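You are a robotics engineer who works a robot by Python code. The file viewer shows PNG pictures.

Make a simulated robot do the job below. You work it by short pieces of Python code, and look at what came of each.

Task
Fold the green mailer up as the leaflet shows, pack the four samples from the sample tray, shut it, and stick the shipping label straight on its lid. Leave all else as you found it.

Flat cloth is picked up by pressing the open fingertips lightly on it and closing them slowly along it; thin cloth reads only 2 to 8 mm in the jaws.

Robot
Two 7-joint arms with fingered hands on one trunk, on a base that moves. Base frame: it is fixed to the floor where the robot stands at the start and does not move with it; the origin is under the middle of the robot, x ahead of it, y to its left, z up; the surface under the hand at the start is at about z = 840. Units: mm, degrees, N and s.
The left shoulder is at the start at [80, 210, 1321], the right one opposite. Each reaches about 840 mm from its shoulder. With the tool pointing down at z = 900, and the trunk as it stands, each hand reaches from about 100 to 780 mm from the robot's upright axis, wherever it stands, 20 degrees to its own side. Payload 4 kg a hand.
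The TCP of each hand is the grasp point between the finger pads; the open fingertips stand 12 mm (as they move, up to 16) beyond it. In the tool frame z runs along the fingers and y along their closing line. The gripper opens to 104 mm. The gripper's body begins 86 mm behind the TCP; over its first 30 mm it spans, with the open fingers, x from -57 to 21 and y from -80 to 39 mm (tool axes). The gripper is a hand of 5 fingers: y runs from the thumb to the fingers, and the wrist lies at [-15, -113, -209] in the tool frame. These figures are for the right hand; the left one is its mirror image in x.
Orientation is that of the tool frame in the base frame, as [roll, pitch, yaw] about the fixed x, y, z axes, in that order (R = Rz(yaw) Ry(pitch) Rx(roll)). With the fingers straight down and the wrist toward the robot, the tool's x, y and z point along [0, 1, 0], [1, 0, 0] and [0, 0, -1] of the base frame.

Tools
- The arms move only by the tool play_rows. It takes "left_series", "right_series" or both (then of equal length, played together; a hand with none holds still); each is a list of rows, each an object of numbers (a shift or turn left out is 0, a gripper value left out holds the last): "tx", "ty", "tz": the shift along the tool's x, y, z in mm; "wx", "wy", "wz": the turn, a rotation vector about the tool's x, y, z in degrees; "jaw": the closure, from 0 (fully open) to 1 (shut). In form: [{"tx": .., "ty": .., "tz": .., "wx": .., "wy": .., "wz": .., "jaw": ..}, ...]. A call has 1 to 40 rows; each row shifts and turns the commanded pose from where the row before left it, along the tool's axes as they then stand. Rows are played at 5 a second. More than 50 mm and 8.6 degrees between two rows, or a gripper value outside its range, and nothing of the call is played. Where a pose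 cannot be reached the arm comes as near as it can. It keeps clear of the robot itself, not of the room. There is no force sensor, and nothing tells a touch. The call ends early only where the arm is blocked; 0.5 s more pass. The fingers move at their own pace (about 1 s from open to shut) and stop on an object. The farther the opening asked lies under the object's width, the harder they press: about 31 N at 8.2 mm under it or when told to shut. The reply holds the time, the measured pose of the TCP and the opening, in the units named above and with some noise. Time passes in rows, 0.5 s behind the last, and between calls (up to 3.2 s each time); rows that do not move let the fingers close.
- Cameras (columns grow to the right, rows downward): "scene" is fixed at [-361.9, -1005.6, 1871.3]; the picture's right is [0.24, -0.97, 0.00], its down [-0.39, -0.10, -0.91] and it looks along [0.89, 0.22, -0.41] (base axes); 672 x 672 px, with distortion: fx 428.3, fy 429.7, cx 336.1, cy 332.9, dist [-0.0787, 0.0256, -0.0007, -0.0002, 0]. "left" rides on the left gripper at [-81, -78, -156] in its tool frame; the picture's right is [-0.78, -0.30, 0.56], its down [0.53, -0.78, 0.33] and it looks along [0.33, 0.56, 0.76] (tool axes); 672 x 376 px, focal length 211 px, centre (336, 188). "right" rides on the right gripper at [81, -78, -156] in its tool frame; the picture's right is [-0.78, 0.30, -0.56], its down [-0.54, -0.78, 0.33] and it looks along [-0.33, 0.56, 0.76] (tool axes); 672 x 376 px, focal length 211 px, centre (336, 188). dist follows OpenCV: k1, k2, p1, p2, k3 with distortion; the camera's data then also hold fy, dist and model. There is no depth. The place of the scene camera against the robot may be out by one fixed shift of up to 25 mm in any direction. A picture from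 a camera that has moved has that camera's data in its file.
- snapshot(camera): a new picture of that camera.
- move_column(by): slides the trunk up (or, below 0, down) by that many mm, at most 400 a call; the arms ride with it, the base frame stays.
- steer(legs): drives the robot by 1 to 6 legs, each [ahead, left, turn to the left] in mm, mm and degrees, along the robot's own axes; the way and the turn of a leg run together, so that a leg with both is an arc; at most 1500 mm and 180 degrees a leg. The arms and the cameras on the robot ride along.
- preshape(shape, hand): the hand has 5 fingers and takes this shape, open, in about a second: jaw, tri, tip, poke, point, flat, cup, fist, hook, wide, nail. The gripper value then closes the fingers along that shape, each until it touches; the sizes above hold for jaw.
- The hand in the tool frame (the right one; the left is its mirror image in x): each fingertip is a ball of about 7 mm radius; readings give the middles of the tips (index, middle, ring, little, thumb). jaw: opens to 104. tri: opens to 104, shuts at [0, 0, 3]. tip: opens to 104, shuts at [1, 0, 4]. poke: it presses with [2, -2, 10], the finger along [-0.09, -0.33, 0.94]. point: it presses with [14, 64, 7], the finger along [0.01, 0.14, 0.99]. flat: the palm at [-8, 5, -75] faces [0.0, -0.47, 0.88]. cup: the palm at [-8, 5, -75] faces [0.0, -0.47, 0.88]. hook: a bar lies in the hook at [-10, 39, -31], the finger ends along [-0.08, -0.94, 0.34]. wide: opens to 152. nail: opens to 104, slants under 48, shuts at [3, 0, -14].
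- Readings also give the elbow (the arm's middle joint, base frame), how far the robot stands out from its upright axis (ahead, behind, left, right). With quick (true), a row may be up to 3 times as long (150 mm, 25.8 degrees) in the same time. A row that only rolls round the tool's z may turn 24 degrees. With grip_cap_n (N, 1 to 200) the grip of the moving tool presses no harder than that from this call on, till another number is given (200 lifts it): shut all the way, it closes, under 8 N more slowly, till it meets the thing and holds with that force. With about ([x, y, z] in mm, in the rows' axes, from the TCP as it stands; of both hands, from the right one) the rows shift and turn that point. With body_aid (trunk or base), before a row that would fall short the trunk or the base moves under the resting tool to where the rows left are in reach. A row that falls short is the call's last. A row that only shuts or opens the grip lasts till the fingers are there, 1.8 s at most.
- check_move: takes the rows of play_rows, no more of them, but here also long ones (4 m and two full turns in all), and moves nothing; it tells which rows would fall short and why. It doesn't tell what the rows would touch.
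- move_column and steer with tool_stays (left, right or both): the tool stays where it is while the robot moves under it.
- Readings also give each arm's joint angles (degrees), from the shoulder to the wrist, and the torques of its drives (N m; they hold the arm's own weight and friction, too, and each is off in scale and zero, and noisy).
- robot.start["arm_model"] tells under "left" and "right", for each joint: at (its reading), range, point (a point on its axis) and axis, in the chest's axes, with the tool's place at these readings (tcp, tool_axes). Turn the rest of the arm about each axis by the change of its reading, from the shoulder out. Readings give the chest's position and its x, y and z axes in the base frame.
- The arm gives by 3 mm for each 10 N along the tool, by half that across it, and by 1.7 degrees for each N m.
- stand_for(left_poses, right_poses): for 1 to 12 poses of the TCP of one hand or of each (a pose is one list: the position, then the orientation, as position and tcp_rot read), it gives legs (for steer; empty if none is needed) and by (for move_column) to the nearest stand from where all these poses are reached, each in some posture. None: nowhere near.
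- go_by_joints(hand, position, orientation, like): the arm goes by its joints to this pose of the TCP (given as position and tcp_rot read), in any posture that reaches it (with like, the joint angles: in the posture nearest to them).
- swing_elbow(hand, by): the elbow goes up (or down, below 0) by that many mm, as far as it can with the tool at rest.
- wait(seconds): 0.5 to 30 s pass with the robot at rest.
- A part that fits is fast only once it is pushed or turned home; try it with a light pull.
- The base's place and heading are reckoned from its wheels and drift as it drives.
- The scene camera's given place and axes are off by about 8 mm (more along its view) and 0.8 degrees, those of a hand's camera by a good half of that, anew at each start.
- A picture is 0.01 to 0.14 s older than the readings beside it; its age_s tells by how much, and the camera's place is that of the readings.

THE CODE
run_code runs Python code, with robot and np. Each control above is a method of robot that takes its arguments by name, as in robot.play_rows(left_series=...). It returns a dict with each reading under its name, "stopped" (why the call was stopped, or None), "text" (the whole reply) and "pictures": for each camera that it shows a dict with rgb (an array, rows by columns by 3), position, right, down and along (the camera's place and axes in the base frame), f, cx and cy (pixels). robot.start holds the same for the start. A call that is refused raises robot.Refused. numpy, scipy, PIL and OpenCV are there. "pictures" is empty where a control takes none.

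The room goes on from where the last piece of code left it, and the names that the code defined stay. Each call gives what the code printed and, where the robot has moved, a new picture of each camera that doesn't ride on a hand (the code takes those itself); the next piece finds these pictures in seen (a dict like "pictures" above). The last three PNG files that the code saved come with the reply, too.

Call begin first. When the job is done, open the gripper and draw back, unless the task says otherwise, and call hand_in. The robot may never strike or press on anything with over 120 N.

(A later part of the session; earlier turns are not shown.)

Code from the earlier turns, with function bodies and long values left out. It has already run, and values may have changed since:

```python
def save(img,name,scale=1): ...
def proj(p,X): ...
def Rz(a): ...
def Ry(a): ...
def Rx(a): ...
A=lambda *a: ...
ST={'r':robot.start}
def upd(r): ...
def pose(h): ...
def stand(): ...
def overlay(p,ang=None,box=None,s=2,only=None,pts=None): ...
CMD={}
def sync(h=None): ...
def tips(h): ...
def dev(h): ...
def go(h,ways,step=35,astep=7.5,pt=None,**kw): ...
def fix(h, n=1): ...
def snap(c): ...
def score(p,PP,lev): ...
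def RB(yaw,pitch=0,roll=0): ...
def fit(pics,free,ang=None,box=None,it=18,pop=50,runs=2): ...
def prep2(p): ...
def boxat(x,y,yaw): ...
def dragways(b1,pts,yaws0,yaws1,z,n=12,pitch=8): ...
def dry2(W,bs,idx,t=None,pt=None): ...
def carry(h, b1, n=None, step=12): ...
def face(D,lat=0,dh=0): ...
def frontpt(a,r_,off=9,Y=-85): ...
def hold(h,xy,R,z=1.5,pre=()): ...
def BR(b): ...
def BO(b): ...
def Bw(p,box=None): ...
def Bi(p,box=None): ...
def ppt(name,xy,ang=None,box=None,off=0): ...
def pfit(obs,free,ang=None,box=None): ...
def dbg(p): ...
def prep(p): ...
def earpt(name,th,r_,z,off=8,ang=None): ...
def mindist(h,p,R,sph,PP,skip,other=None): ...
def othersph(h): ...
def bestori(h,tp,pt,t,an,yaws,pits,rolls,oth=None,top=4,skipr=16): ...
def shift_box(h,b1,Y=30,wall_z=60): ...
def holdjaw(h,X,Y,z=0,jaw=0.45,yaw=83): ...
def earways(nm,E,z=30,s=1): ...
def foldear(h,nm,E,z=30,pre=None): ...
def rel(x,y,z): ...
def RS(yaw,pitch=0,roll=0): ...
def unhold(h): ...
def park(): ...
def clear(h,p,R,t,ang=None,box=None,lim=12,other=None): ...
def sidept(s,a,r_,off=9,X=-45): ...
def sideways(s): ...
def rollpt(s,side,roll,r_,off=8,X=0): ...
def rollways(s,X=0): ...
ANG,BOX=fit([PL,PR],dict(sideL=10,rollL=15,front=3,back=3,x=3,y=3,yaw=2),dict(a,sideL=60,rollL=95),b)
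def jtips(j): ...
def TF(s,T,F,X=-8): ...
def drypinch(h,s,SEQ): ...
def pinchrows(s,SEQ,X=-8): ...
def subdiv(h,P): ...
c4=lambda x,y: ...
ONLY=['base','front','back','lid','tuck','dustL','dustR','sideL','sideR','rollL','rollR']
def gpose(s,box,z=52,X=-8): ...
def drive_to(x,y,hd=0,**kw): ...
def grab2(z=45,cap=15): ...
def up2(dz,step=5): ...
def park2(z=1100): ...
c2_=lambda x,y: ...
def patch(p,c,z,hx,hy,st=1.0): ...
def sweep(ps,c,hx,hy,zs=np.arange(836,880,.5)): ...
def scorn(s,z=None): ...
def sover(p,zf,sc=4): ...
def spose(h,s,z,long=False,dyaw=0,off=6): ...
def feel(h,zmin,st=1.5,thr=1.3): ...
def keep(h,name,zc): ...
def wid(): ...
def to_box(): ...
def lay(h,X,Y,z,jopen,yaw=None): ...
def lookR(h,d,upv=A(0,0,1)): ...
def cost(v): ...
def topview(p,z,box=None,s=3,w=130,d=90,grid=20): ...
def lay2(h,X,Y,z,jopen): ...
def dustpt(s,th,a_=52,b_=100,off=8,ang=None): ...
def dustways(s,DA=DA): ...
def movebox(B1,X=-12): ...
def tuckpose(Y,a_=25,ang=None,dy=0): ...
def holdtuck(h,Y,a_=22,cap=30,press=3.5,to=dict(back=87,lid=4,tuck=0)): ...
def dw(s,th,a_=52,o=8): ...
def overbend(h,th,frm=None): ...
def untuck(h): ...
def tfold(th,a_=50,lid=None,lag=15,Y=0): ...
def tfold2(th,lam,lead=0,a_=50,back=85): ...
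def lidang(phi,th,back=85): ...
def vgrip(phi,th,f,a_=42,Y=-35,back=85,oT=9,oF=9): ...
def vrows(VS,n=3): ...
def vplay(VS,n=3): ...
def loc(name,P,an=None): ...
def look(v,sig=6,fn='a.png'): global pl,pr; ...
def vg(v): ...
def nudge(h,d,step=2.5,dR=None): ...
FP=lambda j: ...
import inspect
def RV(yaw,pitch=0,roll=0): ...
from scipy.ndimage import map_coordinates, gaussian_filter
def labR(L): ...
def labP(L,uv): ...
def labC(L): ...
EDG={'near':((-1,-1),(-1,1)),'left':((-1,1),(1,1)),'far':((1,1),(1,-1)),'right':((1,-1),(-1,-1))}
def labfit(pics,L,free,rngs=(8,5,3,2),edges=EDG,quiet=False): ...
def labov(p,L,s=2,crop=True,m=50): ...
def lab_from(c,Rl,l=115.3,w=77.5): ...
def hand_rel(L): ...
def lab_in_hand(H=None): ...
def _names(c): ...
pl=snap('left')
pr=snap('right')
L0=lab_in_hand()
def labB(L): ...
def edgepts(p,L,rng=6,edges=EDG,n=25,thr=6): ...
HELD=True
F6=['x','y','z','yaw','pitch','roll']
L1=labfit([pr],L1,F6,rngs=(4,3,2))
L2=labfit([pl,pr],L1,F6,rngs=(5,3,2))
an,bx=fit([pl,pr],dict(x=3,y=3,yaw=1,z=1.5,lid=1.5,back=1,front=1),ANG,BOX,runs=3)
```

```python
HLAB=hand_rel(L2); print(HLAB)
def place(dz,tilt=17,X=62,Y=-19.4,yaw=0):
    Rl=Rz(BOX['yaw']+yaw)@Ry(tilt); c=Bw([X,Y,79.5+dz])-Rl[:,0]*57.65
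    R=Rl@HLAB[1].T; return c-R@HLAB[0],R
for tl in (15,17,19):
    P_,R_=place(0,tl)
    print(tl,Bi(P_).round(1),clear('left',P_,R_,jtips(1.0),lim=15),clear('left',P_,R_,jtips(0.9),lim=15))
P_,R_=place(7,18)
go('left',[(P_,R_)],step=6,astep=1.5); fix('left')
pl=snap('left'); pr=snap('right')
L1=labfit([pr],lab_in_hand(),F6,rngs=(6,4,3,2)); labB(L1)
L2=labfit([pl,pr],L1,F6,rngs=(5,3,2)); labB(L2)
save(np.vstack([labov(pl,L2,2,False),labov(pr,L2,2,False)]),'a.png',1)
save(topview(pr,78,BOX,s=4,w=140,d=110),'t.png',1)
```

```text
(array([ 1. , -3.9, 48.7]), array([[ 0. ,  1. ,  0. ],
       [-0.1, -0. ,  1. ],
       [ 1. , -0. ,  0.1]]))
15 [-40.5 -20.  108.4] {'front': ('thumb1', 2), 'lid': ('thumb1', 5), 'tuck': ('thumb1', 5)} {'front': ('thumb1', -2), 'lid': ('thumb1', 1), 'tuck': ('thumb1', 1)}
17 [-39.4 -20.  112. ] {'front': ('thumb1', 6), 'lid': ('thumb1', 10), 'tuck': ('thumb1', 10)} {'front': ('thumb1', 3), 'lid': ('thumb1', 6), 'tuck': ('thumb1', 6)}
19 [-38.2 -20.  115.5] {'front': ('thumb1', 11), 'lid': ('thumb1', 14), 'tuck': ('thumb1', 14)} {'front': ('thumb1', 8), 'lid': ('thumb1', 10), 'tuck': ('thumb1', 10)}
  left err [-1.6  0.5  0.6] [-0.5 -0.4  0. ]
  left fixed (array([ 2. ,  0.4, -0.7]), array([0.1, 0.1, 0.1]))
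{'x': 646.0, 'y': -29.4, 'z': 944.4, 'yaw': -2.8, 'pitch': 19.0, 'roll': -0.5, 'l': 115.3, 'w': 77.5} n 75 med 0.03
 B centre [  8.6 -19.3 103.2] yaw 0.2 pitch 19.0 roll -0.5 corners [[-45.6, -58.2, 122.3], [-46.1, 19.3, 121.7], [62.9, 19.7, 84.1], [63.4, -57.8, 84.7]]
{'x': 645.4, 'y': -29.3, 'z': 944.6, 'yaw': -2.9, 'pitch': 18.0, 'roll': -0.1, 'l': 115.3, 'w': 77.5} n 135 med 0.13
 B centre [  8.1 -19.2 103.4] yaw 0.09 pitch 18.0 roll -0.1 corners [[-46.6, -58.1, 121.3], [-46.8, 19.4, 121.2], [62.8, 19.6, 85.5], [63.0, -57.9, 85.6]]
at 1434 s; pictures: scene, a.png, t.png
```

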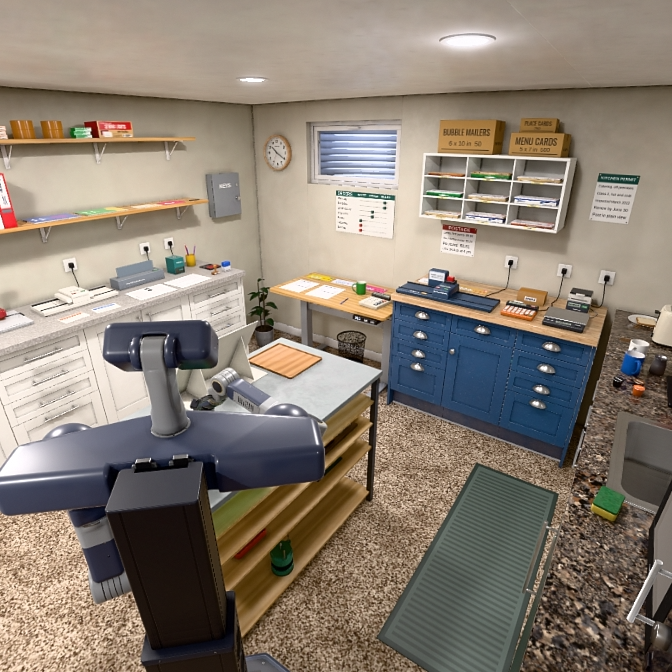

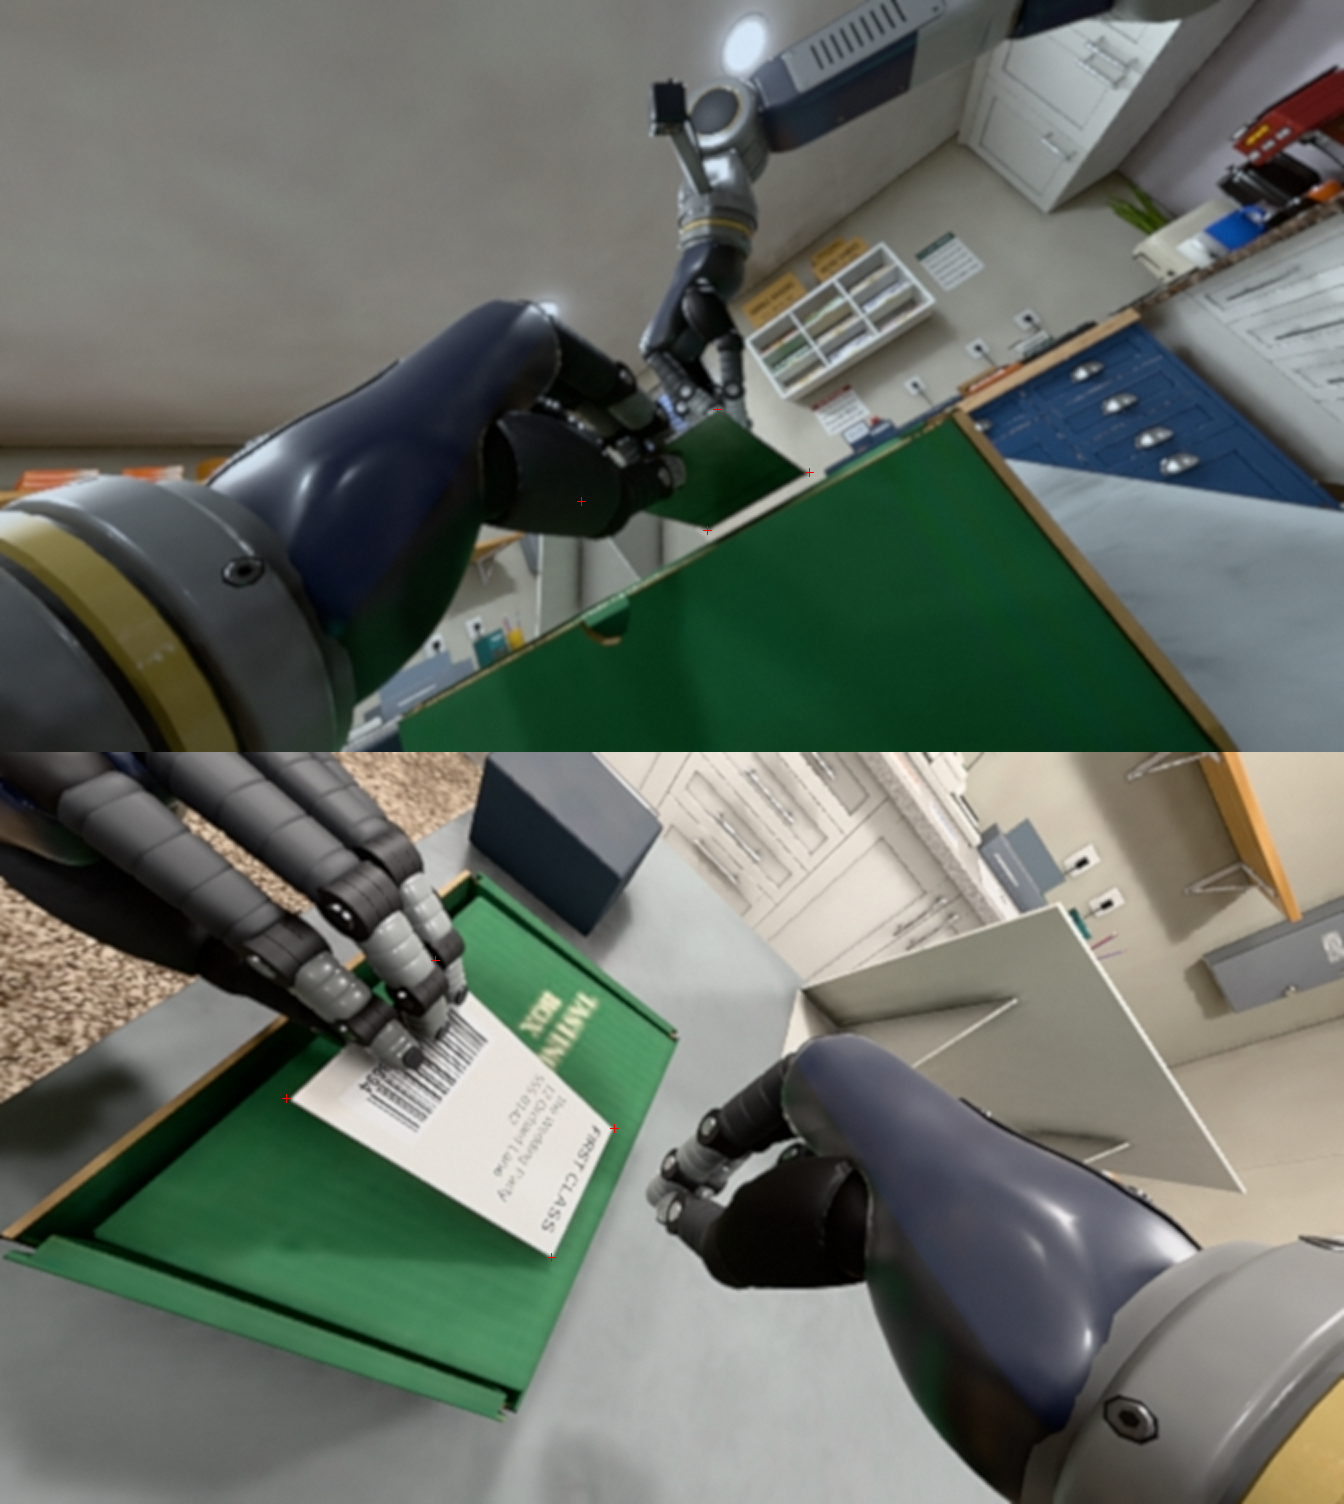

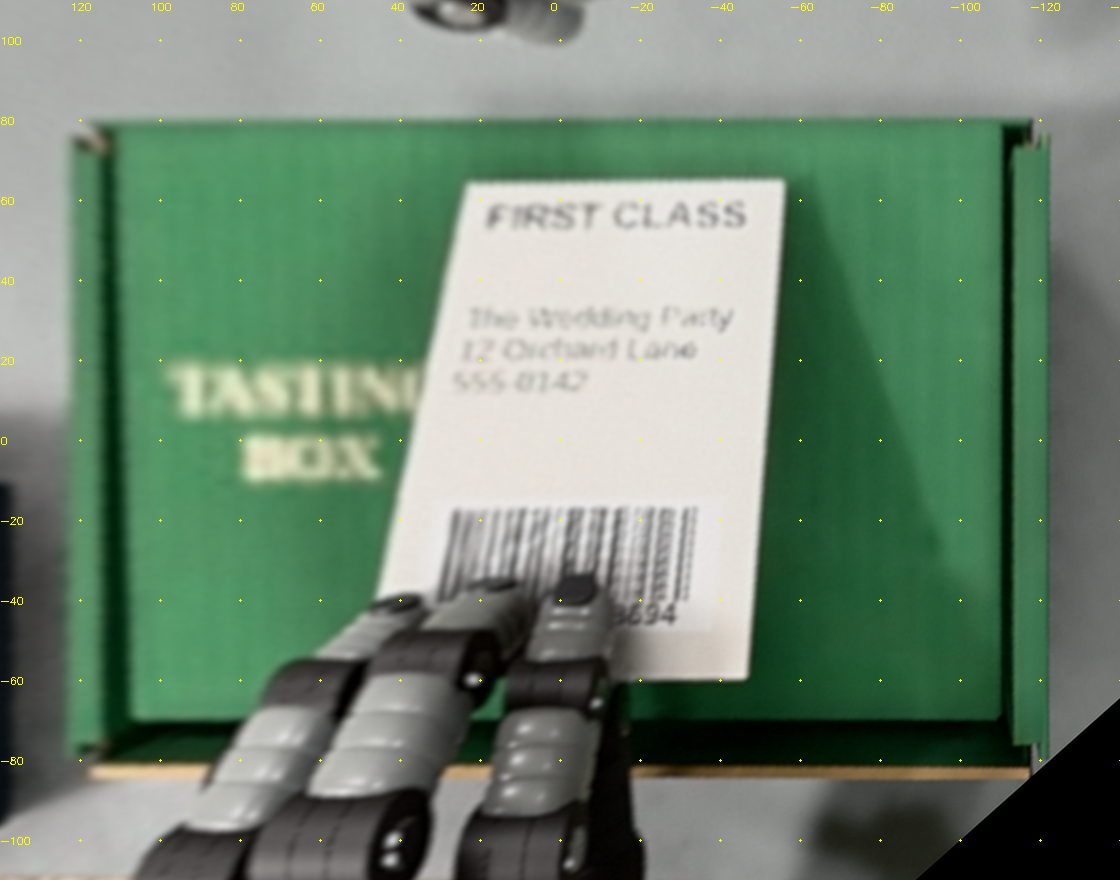

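```python
upd(robot.preshape(shape='tip',hand='right'))
go('right',[(None,None,0.62)]); upd(robot.wait(seconds=0.5))
print(ST['r']['right_fingertips'])
HLAB=hand_rel(L2)
P_,R_=place(2.5,16)
go('left',[(P_,R_)],step=3,astep=0.7); print(dev('left'))
pl=snap('left'); pr=snap('right')
L1=labfit([pr],lab_in_hand(),F6,rngs=(6,4,3,2)); labB(L1)
save(np.hstack([labov(pl,L1,6),labov(pr,L1,3)]),'a.png',1)
save(topview(pr,79.5,BOX,s=4,w=140,d=110),'t.png',1)
```

```text
right err [2.2 0.6 2. ] [-0.1 -0.2 -0.2]
[[0.4, 26.9, 3.5], [-8.6, -3.8, -46.9], [-25.1, -7.3, -56.6], [-37.9, -7.7, -62.4], [-0.3, -26.9, 3.3]]
  left err [ 2.5  1.6 -1.6] [0.1 0.2 0.2]
(array([ 2.5,  1.6, -1.6]), array([0.1, 0.2, 0.2]))
{'x': 645.8, 'y': -28.5, 'z': 937.3, 'yaw': -2.5, 'pitch': 17.5, 'roll': 0.1, 'l': 115.3, 'w': 77.5} n 75 med 0.03
 B centre [  8.4 -18.4  96.1] yaw 0.49 pitch 17.5 roll 0.1 corners [[-46.2, -57.6, 113.4], [-46.8, 19.9, 113.6], [63.1, 20.8, 78.8], [63.7, -56.7, 78.6]]
at 1440 s; pictures: scene, a.png, t.png
```

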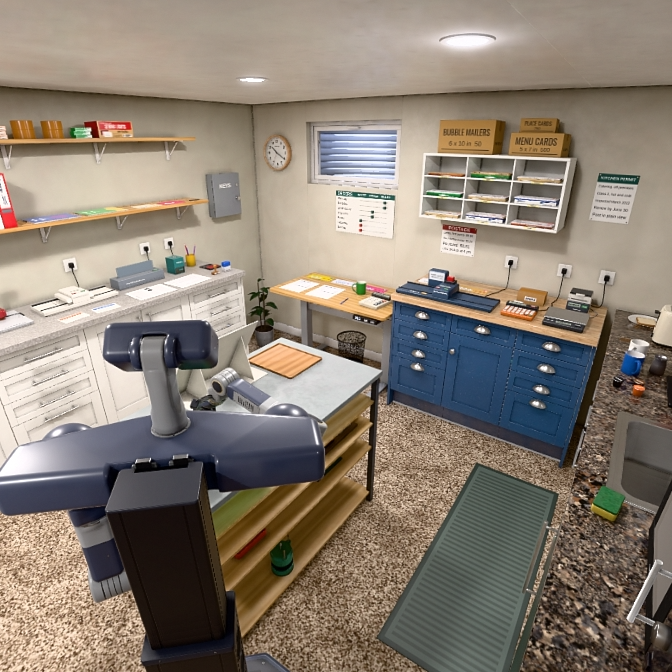

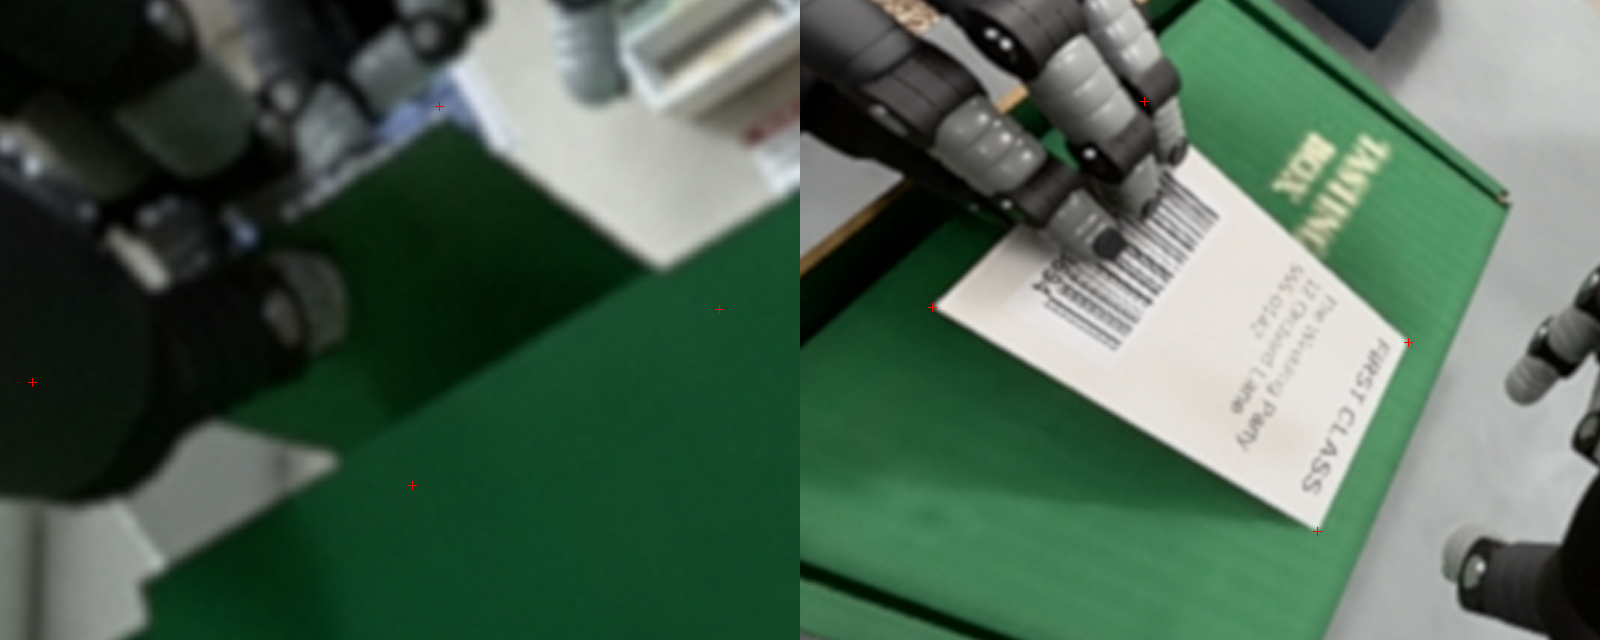

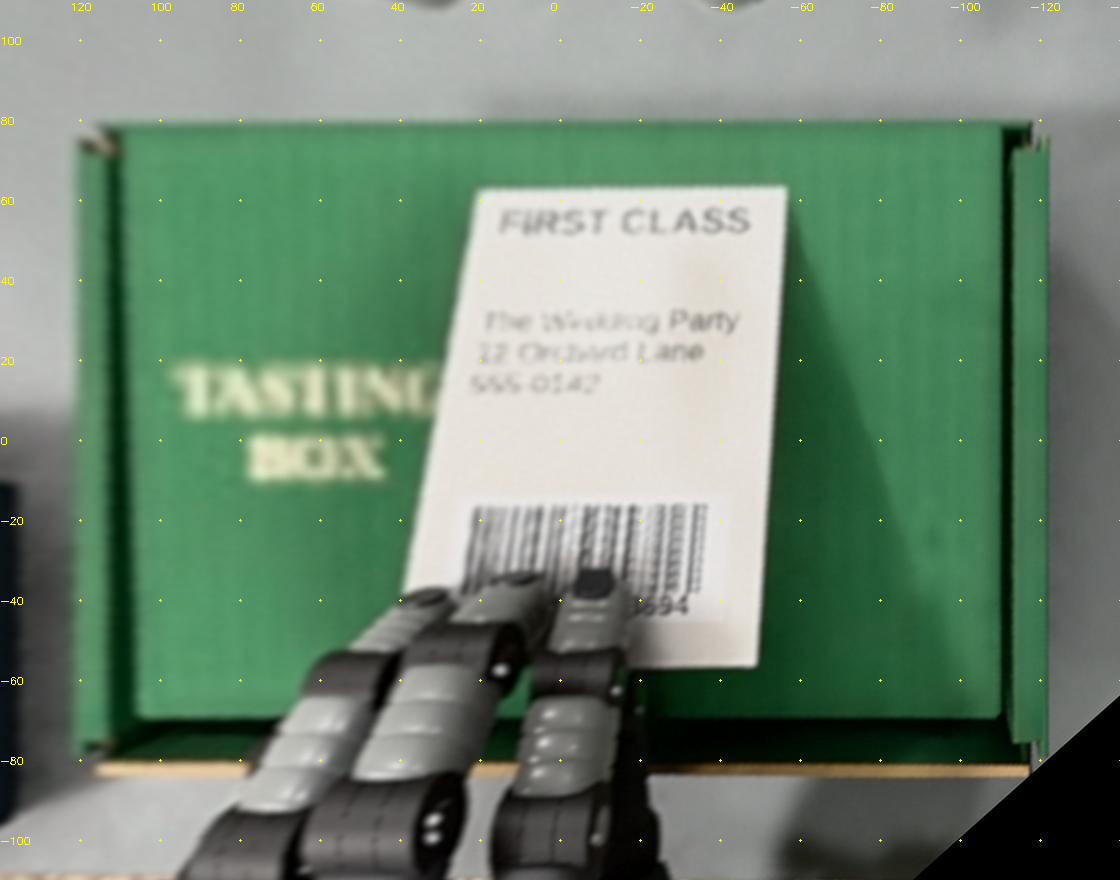

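```python
go('right',[(Bw([56,-18,125]),RB(90,0)),(Bw([56,-18,102]),RB(90,0))],step=8); fix('right')
print([Bi(x).round(1) for x in tips('right')[[0,4]]], Bi(pose('right')[0]))
pl=snap('left'); pr=snap('right')
save(np.vstack([labov(pl,L1,2,False),labov(pr,L1,2,False)]),'a.png',1)
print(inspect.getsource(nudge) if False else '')
```

```text
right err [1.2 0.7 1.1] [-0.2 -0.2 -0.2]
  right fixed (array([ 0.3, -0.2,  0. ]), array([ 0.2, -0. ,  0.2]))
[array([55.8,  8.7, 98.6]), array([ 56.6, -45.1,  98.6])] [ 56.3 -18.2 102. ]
at 1443 s; pictures: scene, a.png
```

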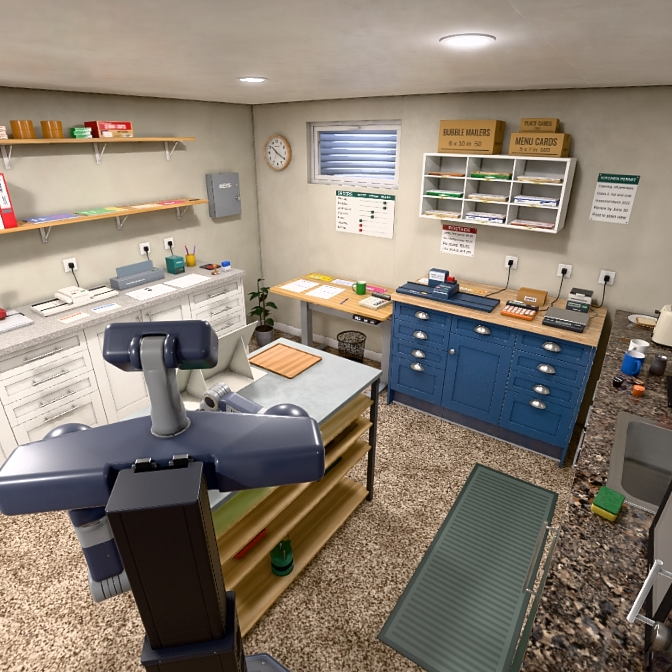

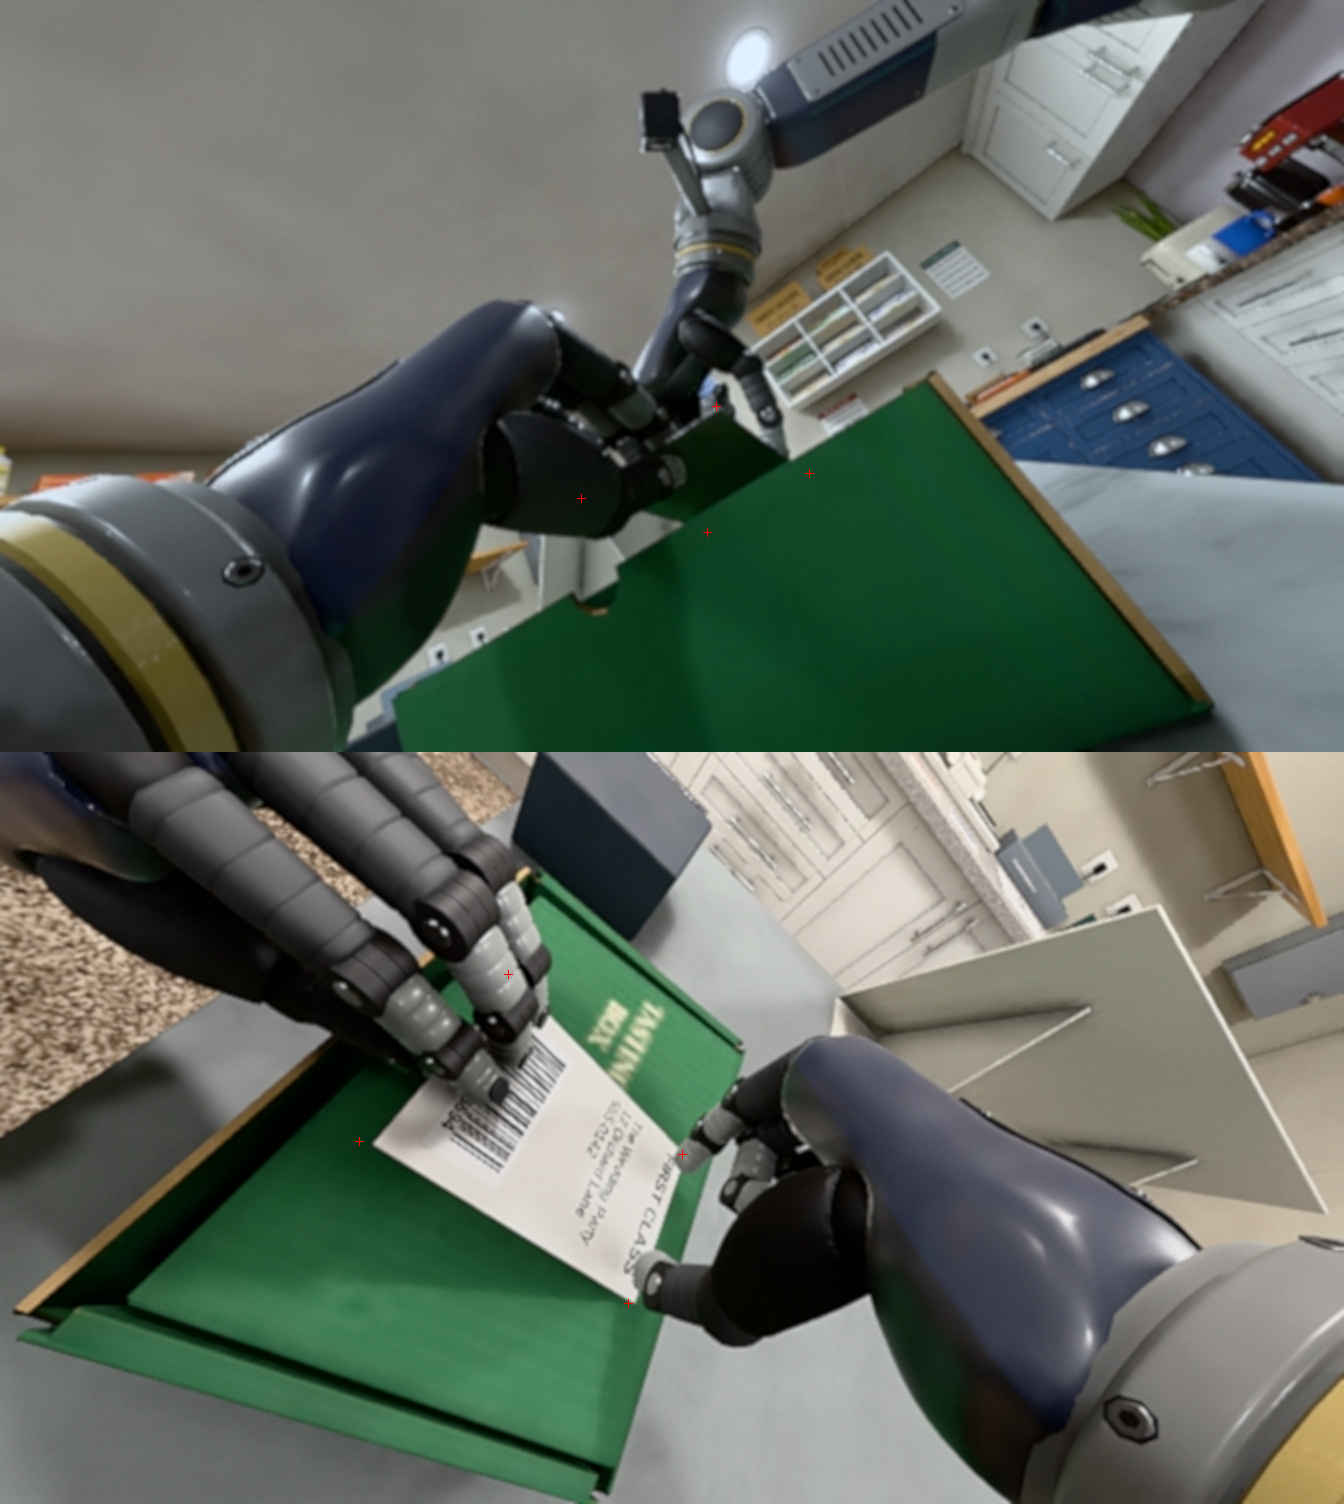

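```python
pl=snap('left'); pr=snap('right')
L3=labfit([pr],L1,F6,rngs=(10,6,4,3,2)); labB(L3); labB(lab_in_hand())
an2,bx2=fit([pr],dict(x=3,y=3,yaw=1),ANG,BOX,runs=2)
print(Bi(pose('left')[0]),stand(),ST['r']['chest axes'])
save(topview(pr,79.5,BOX,s=4,w=140,d=110),'t.png',1)
```

```text
{'x': 648.5, 'y': -28.1, 'z': 937.8, 'yaw': -2.4, 'pitch': 17.7, 'roll': -0.6, 'l': 115.3, 'w': 77.5} n 71 med 0.11
 B centre [ 11.1 -17.9  96.6] yaw 0.55 pitch 17.7 roll -0.6 corners [[-43.3, -57.1, 114.5], [-44.3, 20.4, 113.8], [65.6, 21.4, 78.7], [66.5, -56.1, 79.4]]
 B centre [  8.9 -17.8  96.1] yaw -0.0 pitch 16.2 roll 0.1 corners [[-46.5, -56.5, 112.2], [-46.4, 21.0, 112.3], [64.3, 21.0, 80.1], [64.2, -56.5, 79.9]]
fit {'x': 638.9, 'y': -9.3, 'yaw': -3.0} [4671, 4667] spread [0.4 0.  0.1]
[-36.9 -17.9 111.3] [ 309.7 -468.4   42.4 1247.9] [[0.9315, 0.3638, -0.0025], [-0.3638, 0.9315, -0.0003], [0.0023, 0.0012, 1.0]]
at 1443 s; pictures: t.png
```

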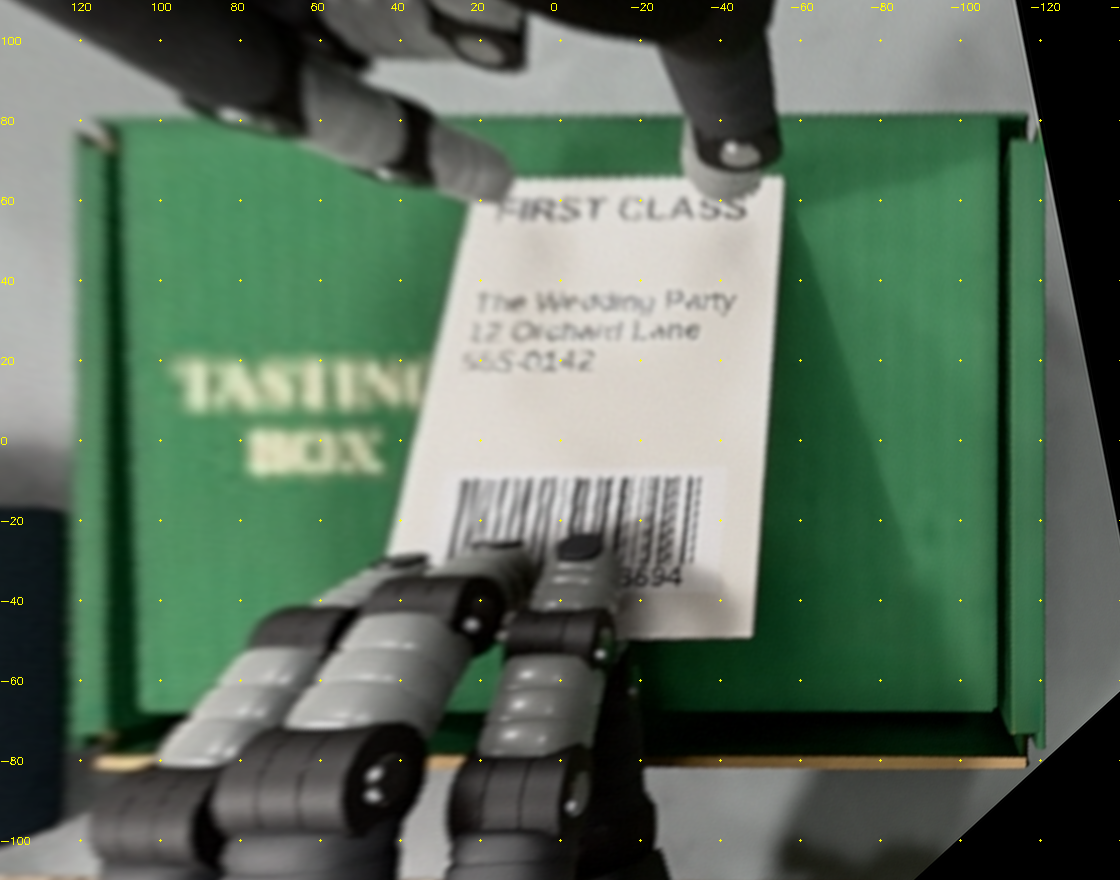

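```python
p0,R0=CMD['left']; print(Bi(p0),Bi(pose('left')[0]))
d_=Rz(BOX['yaw'])@A(-1.5,-2.4,0)
go('left',[(p0+d_,Rz(-0.2)@R0)],step=1)
print(Bi(pose('left')[0]))
pl=snap('left'); pr=snap('right')
L3=labfit([pr],L3,F6,rngs=(6,4,3,2)); labB(L3); labB(lab_in_hand())
save(topview(pr,79.5,BOX,s=4,w=140,d=110),'t.png',1)
```

```text
[-39.2 -19.5 112.9] [-36.9 -17.9 111.3]
  left err [-0.1  0.6 -2.4] [0.1 0.2 0.2]
[-40.8 -21.3 110.5]
{'x': 646.5, 'y': -29.5, 'z': 937.6, 'yaw': -2.5, 'pitch': 17.4, 'roll': 0.0, 'l': 115.3, 'w': 77.5} n 69 med 0.03
 B centre [  9.2 -19.3  96.4] yaw 0.53 pitch 17.4 roll 0.0 corners [[-45.4, -58.5, 113.7], [-46.1, 18.9, 113.7], [63.9, 20.0, 79.2], [64.6, -57.5, 79.1]]
 B centre [  4.9 -21.2  95.3] yaw -0.0 pitch 16.2 roll 0.1 corners [[-50.5, -59.9, 111.4], [-50.4, 17.6, 111.5], [60.3, 17.6, 79.3], [60.3, -59.9, 79.1]]
at 1444 s; pictures: scene, t.png
```

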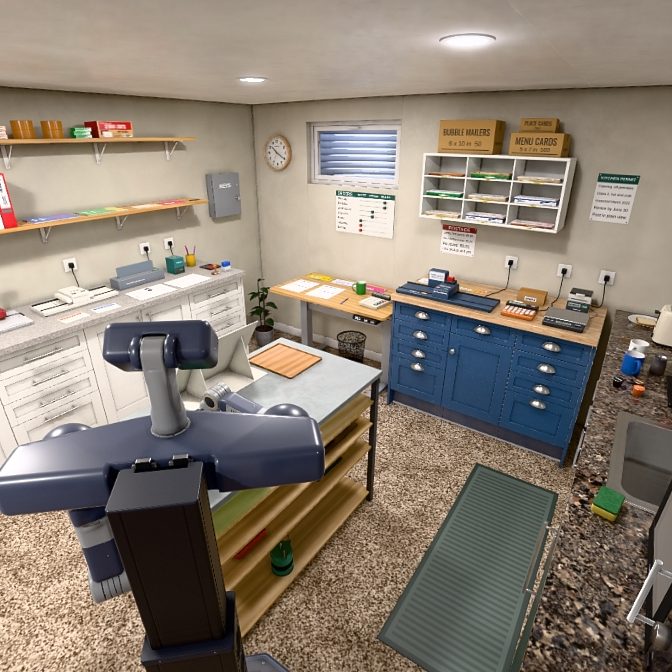

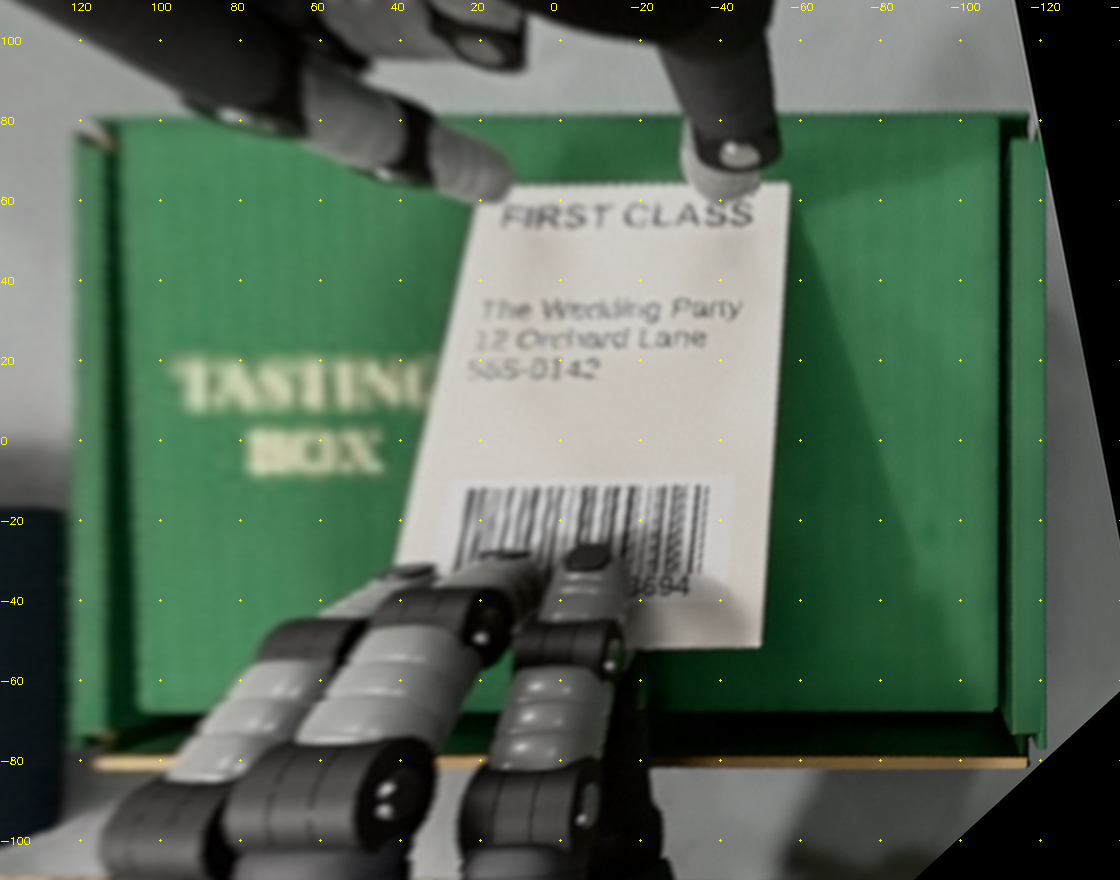

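```python
p0,R0=CMD['right']; print(Bi(p0),Bi(pose('right')[0]))
base_=p0+Rz(BOX['yaw'])@A(1,-0.8,0)
for dz in (-4,-6.5,-8.5,-10,-11.5):
    go('right',[(base_+A(0,0,dz),R0)],step=1.5,quiet=True)
    print(dz,Bi(pose('right')[0]).round(1),dev('right'),[Bi(x).round(1) for x in tips('right')[[0,4]]],ST['r']['right_joint torques'][:4])
pl=snap('left'); pr=snap('right')
L3=labfit([pr],L3,F6,rngs=(6,4,3,2)); labB(L3)
save(labov(pr,L3,2,False),'a.png',1)
save(topview(pr,79.5,BOX,s=4,w=140,d=110),'t.png',1)
```

```text
[ 56. -18. 102.] [ 56.2 -18.1 101.9]
-4 [ 57.1 -18.3  98.4] (array([0.1, 0.5, 0.4]), array([ 0.2, -0. ,  0.2])) [array([56.6,  8.6, 95. ]), array([ 57.5, -45.2,  95. ])] [0.41, 18.74, 4.12, 1.25]
-6.5 [ 56.9 -19.5  95.6] (array([-0.2, -0.7,  0.1]), array([ 0.2, -0. ,  0.2])) [array([56.4,  7.4, 92.2]), array([ 57.3, -46.4,  92.2])] [0.12, 18.94, 4.29, 0.93]
-8.5 [ 58.1 -18.2  93.5] (array([1.2, 0.5, 0. ]), array([ 0.2, -0. ,  0.2])) [array([57.7,  8.7, 90.1]), array([ 58.3, -45.9,  90.1])] [0.98, 17.37, 4.03, 1.24]
-10 [ 58.4 -18.6  93.8] (array([1.4, 0.1, 1.8]), array([ 0.2, -0. ,  0.2])) [array([58. ,  8.3, 90.4]), array([ 58.7, -45.5,  90.6])] [0.23, 15.82, 3.78, 0.19]
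-11.5 [ 58.3 -18.   93.8] (array([1.3, 0.7, 3.3]), array([ 0.1, -0. ,  0.2])) [array([57.8,  8.9, 90.3]), array([ 58.4, -46.3,  90.9])] [-0.34, 15.34, 3.15, 0.25]
{'x': 644.8, 'y': -30.2, 'z': 938.3, 'yaw': -2.3, 'pitch': 17.4, 'roll': -0.5, 'l': 115.3, 'w': 77.5} n 71 med 0.1
 B centre [  7.5 -20.1  97.1] yaw 0.67 pitch 17.4 roll -0.5 corners [[-46.9, -59.5, 114.7], [-48.1, 18.0, 114.0], [62.0, 19.2, 79.5], [63.1, -58.3, 80.2]]
at 1447 s; pictures: scene, a.png, t.png
```

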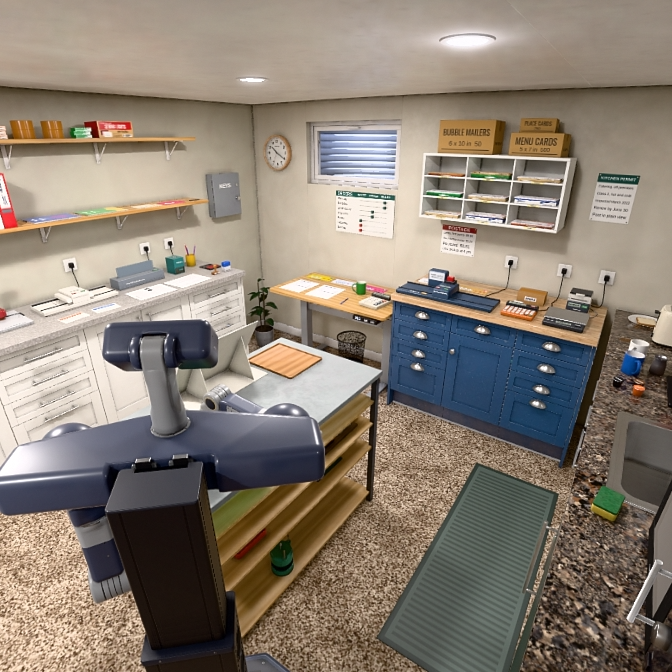

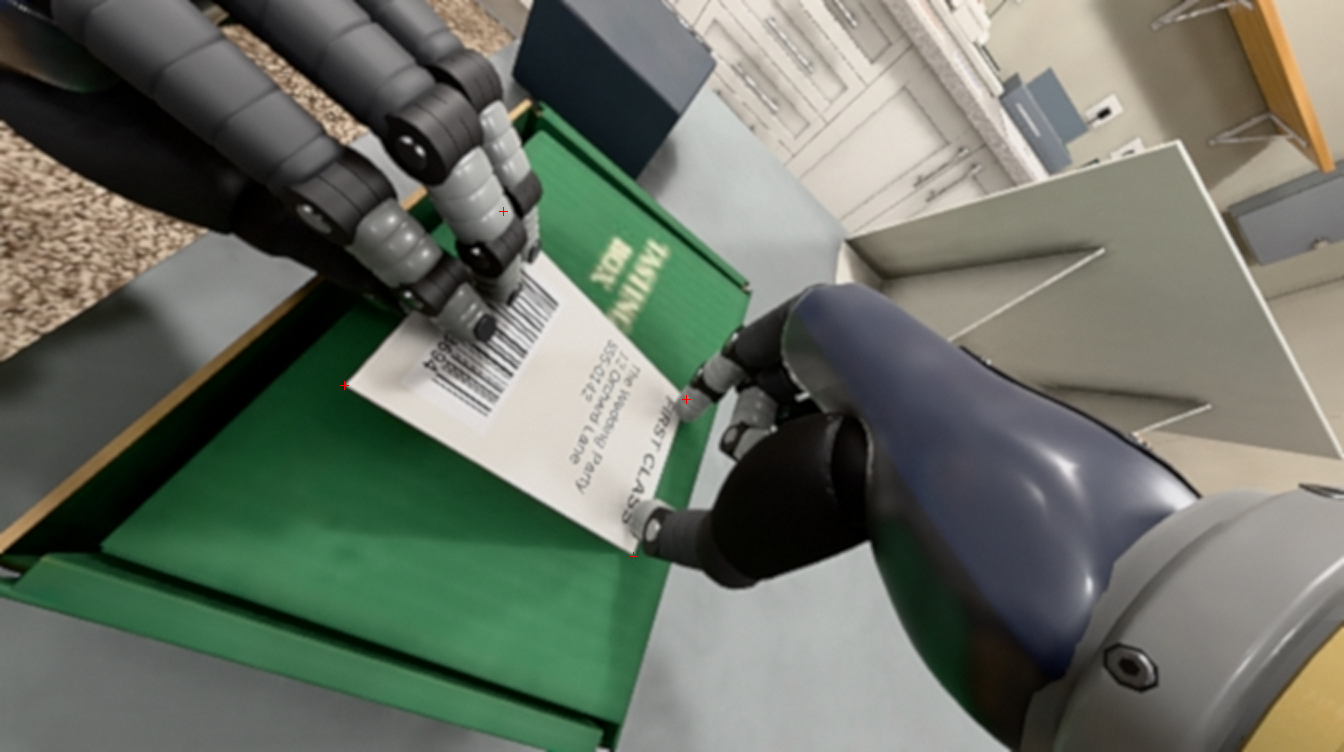

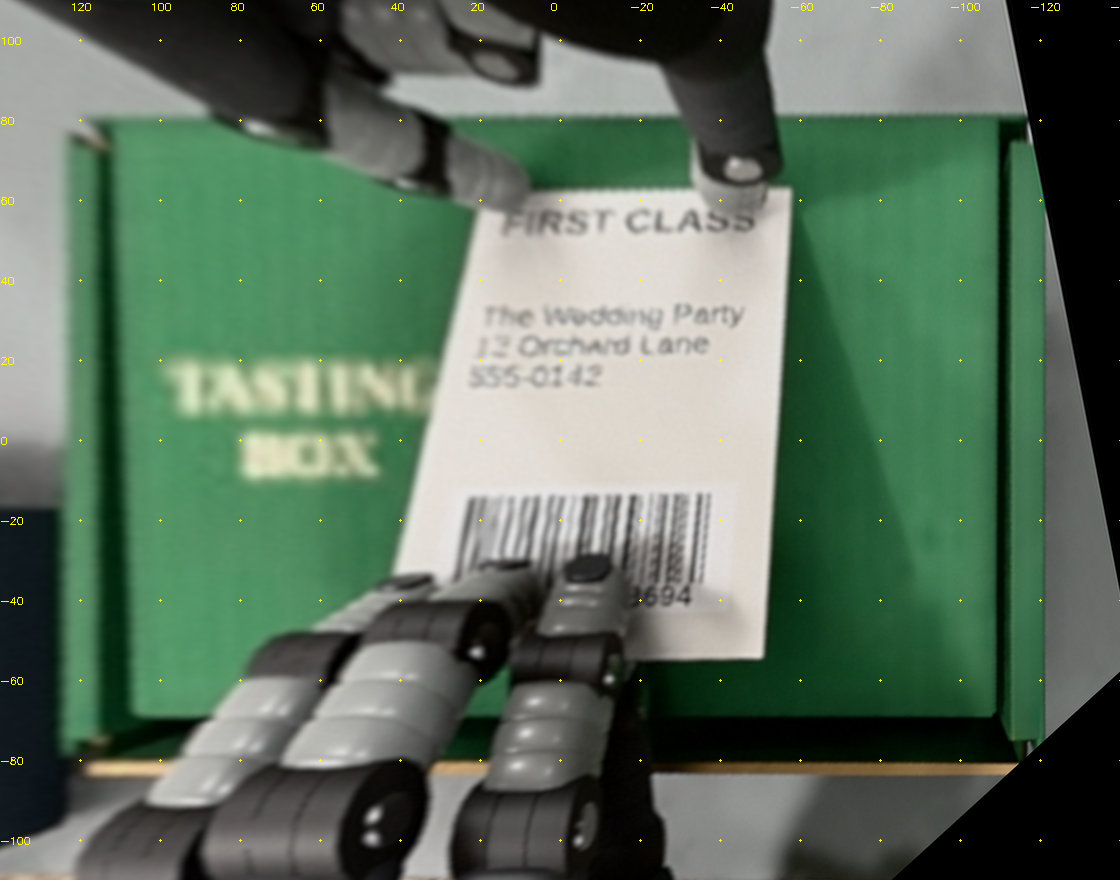

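```python
p0,R0=CMD['left']
go('left',[(p0+A(0,0,2),R0,0.89)]); upd(robot.wait(seconds=0.5))
print(ST['r']['left_fingertips'],dev('right'),dev('left'))
pr=snap('right'); a=labov(pr,L3,3); pl=snap('left'); a2=labov(pl,L3,4)
exB=Rz(BOX['yaw'])@A(1,0,0)
go('left',[(p0+A(0,0,2)-exB*30,R0),(p0+A(0,0,4)-exB*60,R0)],step=4)
print(ST['r']['left_fingertips'],dev('right'),dev('left'))
pl=snap('left'); pr=snap('right')
save(np.vstack([np.hstack([a2,a]),np.hstack([labov(pl,L3,4),labov(pr,L3,3)])]),'a.png',1)
save(topview(pr,78,BOX,s=4,w=140,d=110),'t.png',1)
```

```text
left err [ 0.6  2.3 -1.7] [0.1 0.3 0.3]
[[-6.2, 12.5, 3.9], [10.2, 12.0, 4.0], [27.9, 13.1, -0.6], [43.8, 14.7, -12.5], [0.1, -16.5, 3.0]] (array([1.3, 0.9, 2.5]), array([ 0.3, -0. ,  0.2])) (array([ 0.4,  1.1, -1.1]), array([0.1, 0.2, 0.3]))
  left err [ 1.1 -0.7 -2.3] [0.1 0.2 0.3]
[[-5.8, 13.2, 3.3], [10.5, 13.0, 5.0], [28.3, 14.6, 1.0], [43.8, 14.7, -12.5], [-0.3, -13.1, 3.7]] (array([0.4, 0.8, 1.9]), array([0.2, 0.1, 0.2])) (array([ 1.1, -0.7, -2.3]), array([0.1, 0.2, 0.3]))
at 1452 s; pictures: scene, a.png, t.png
```

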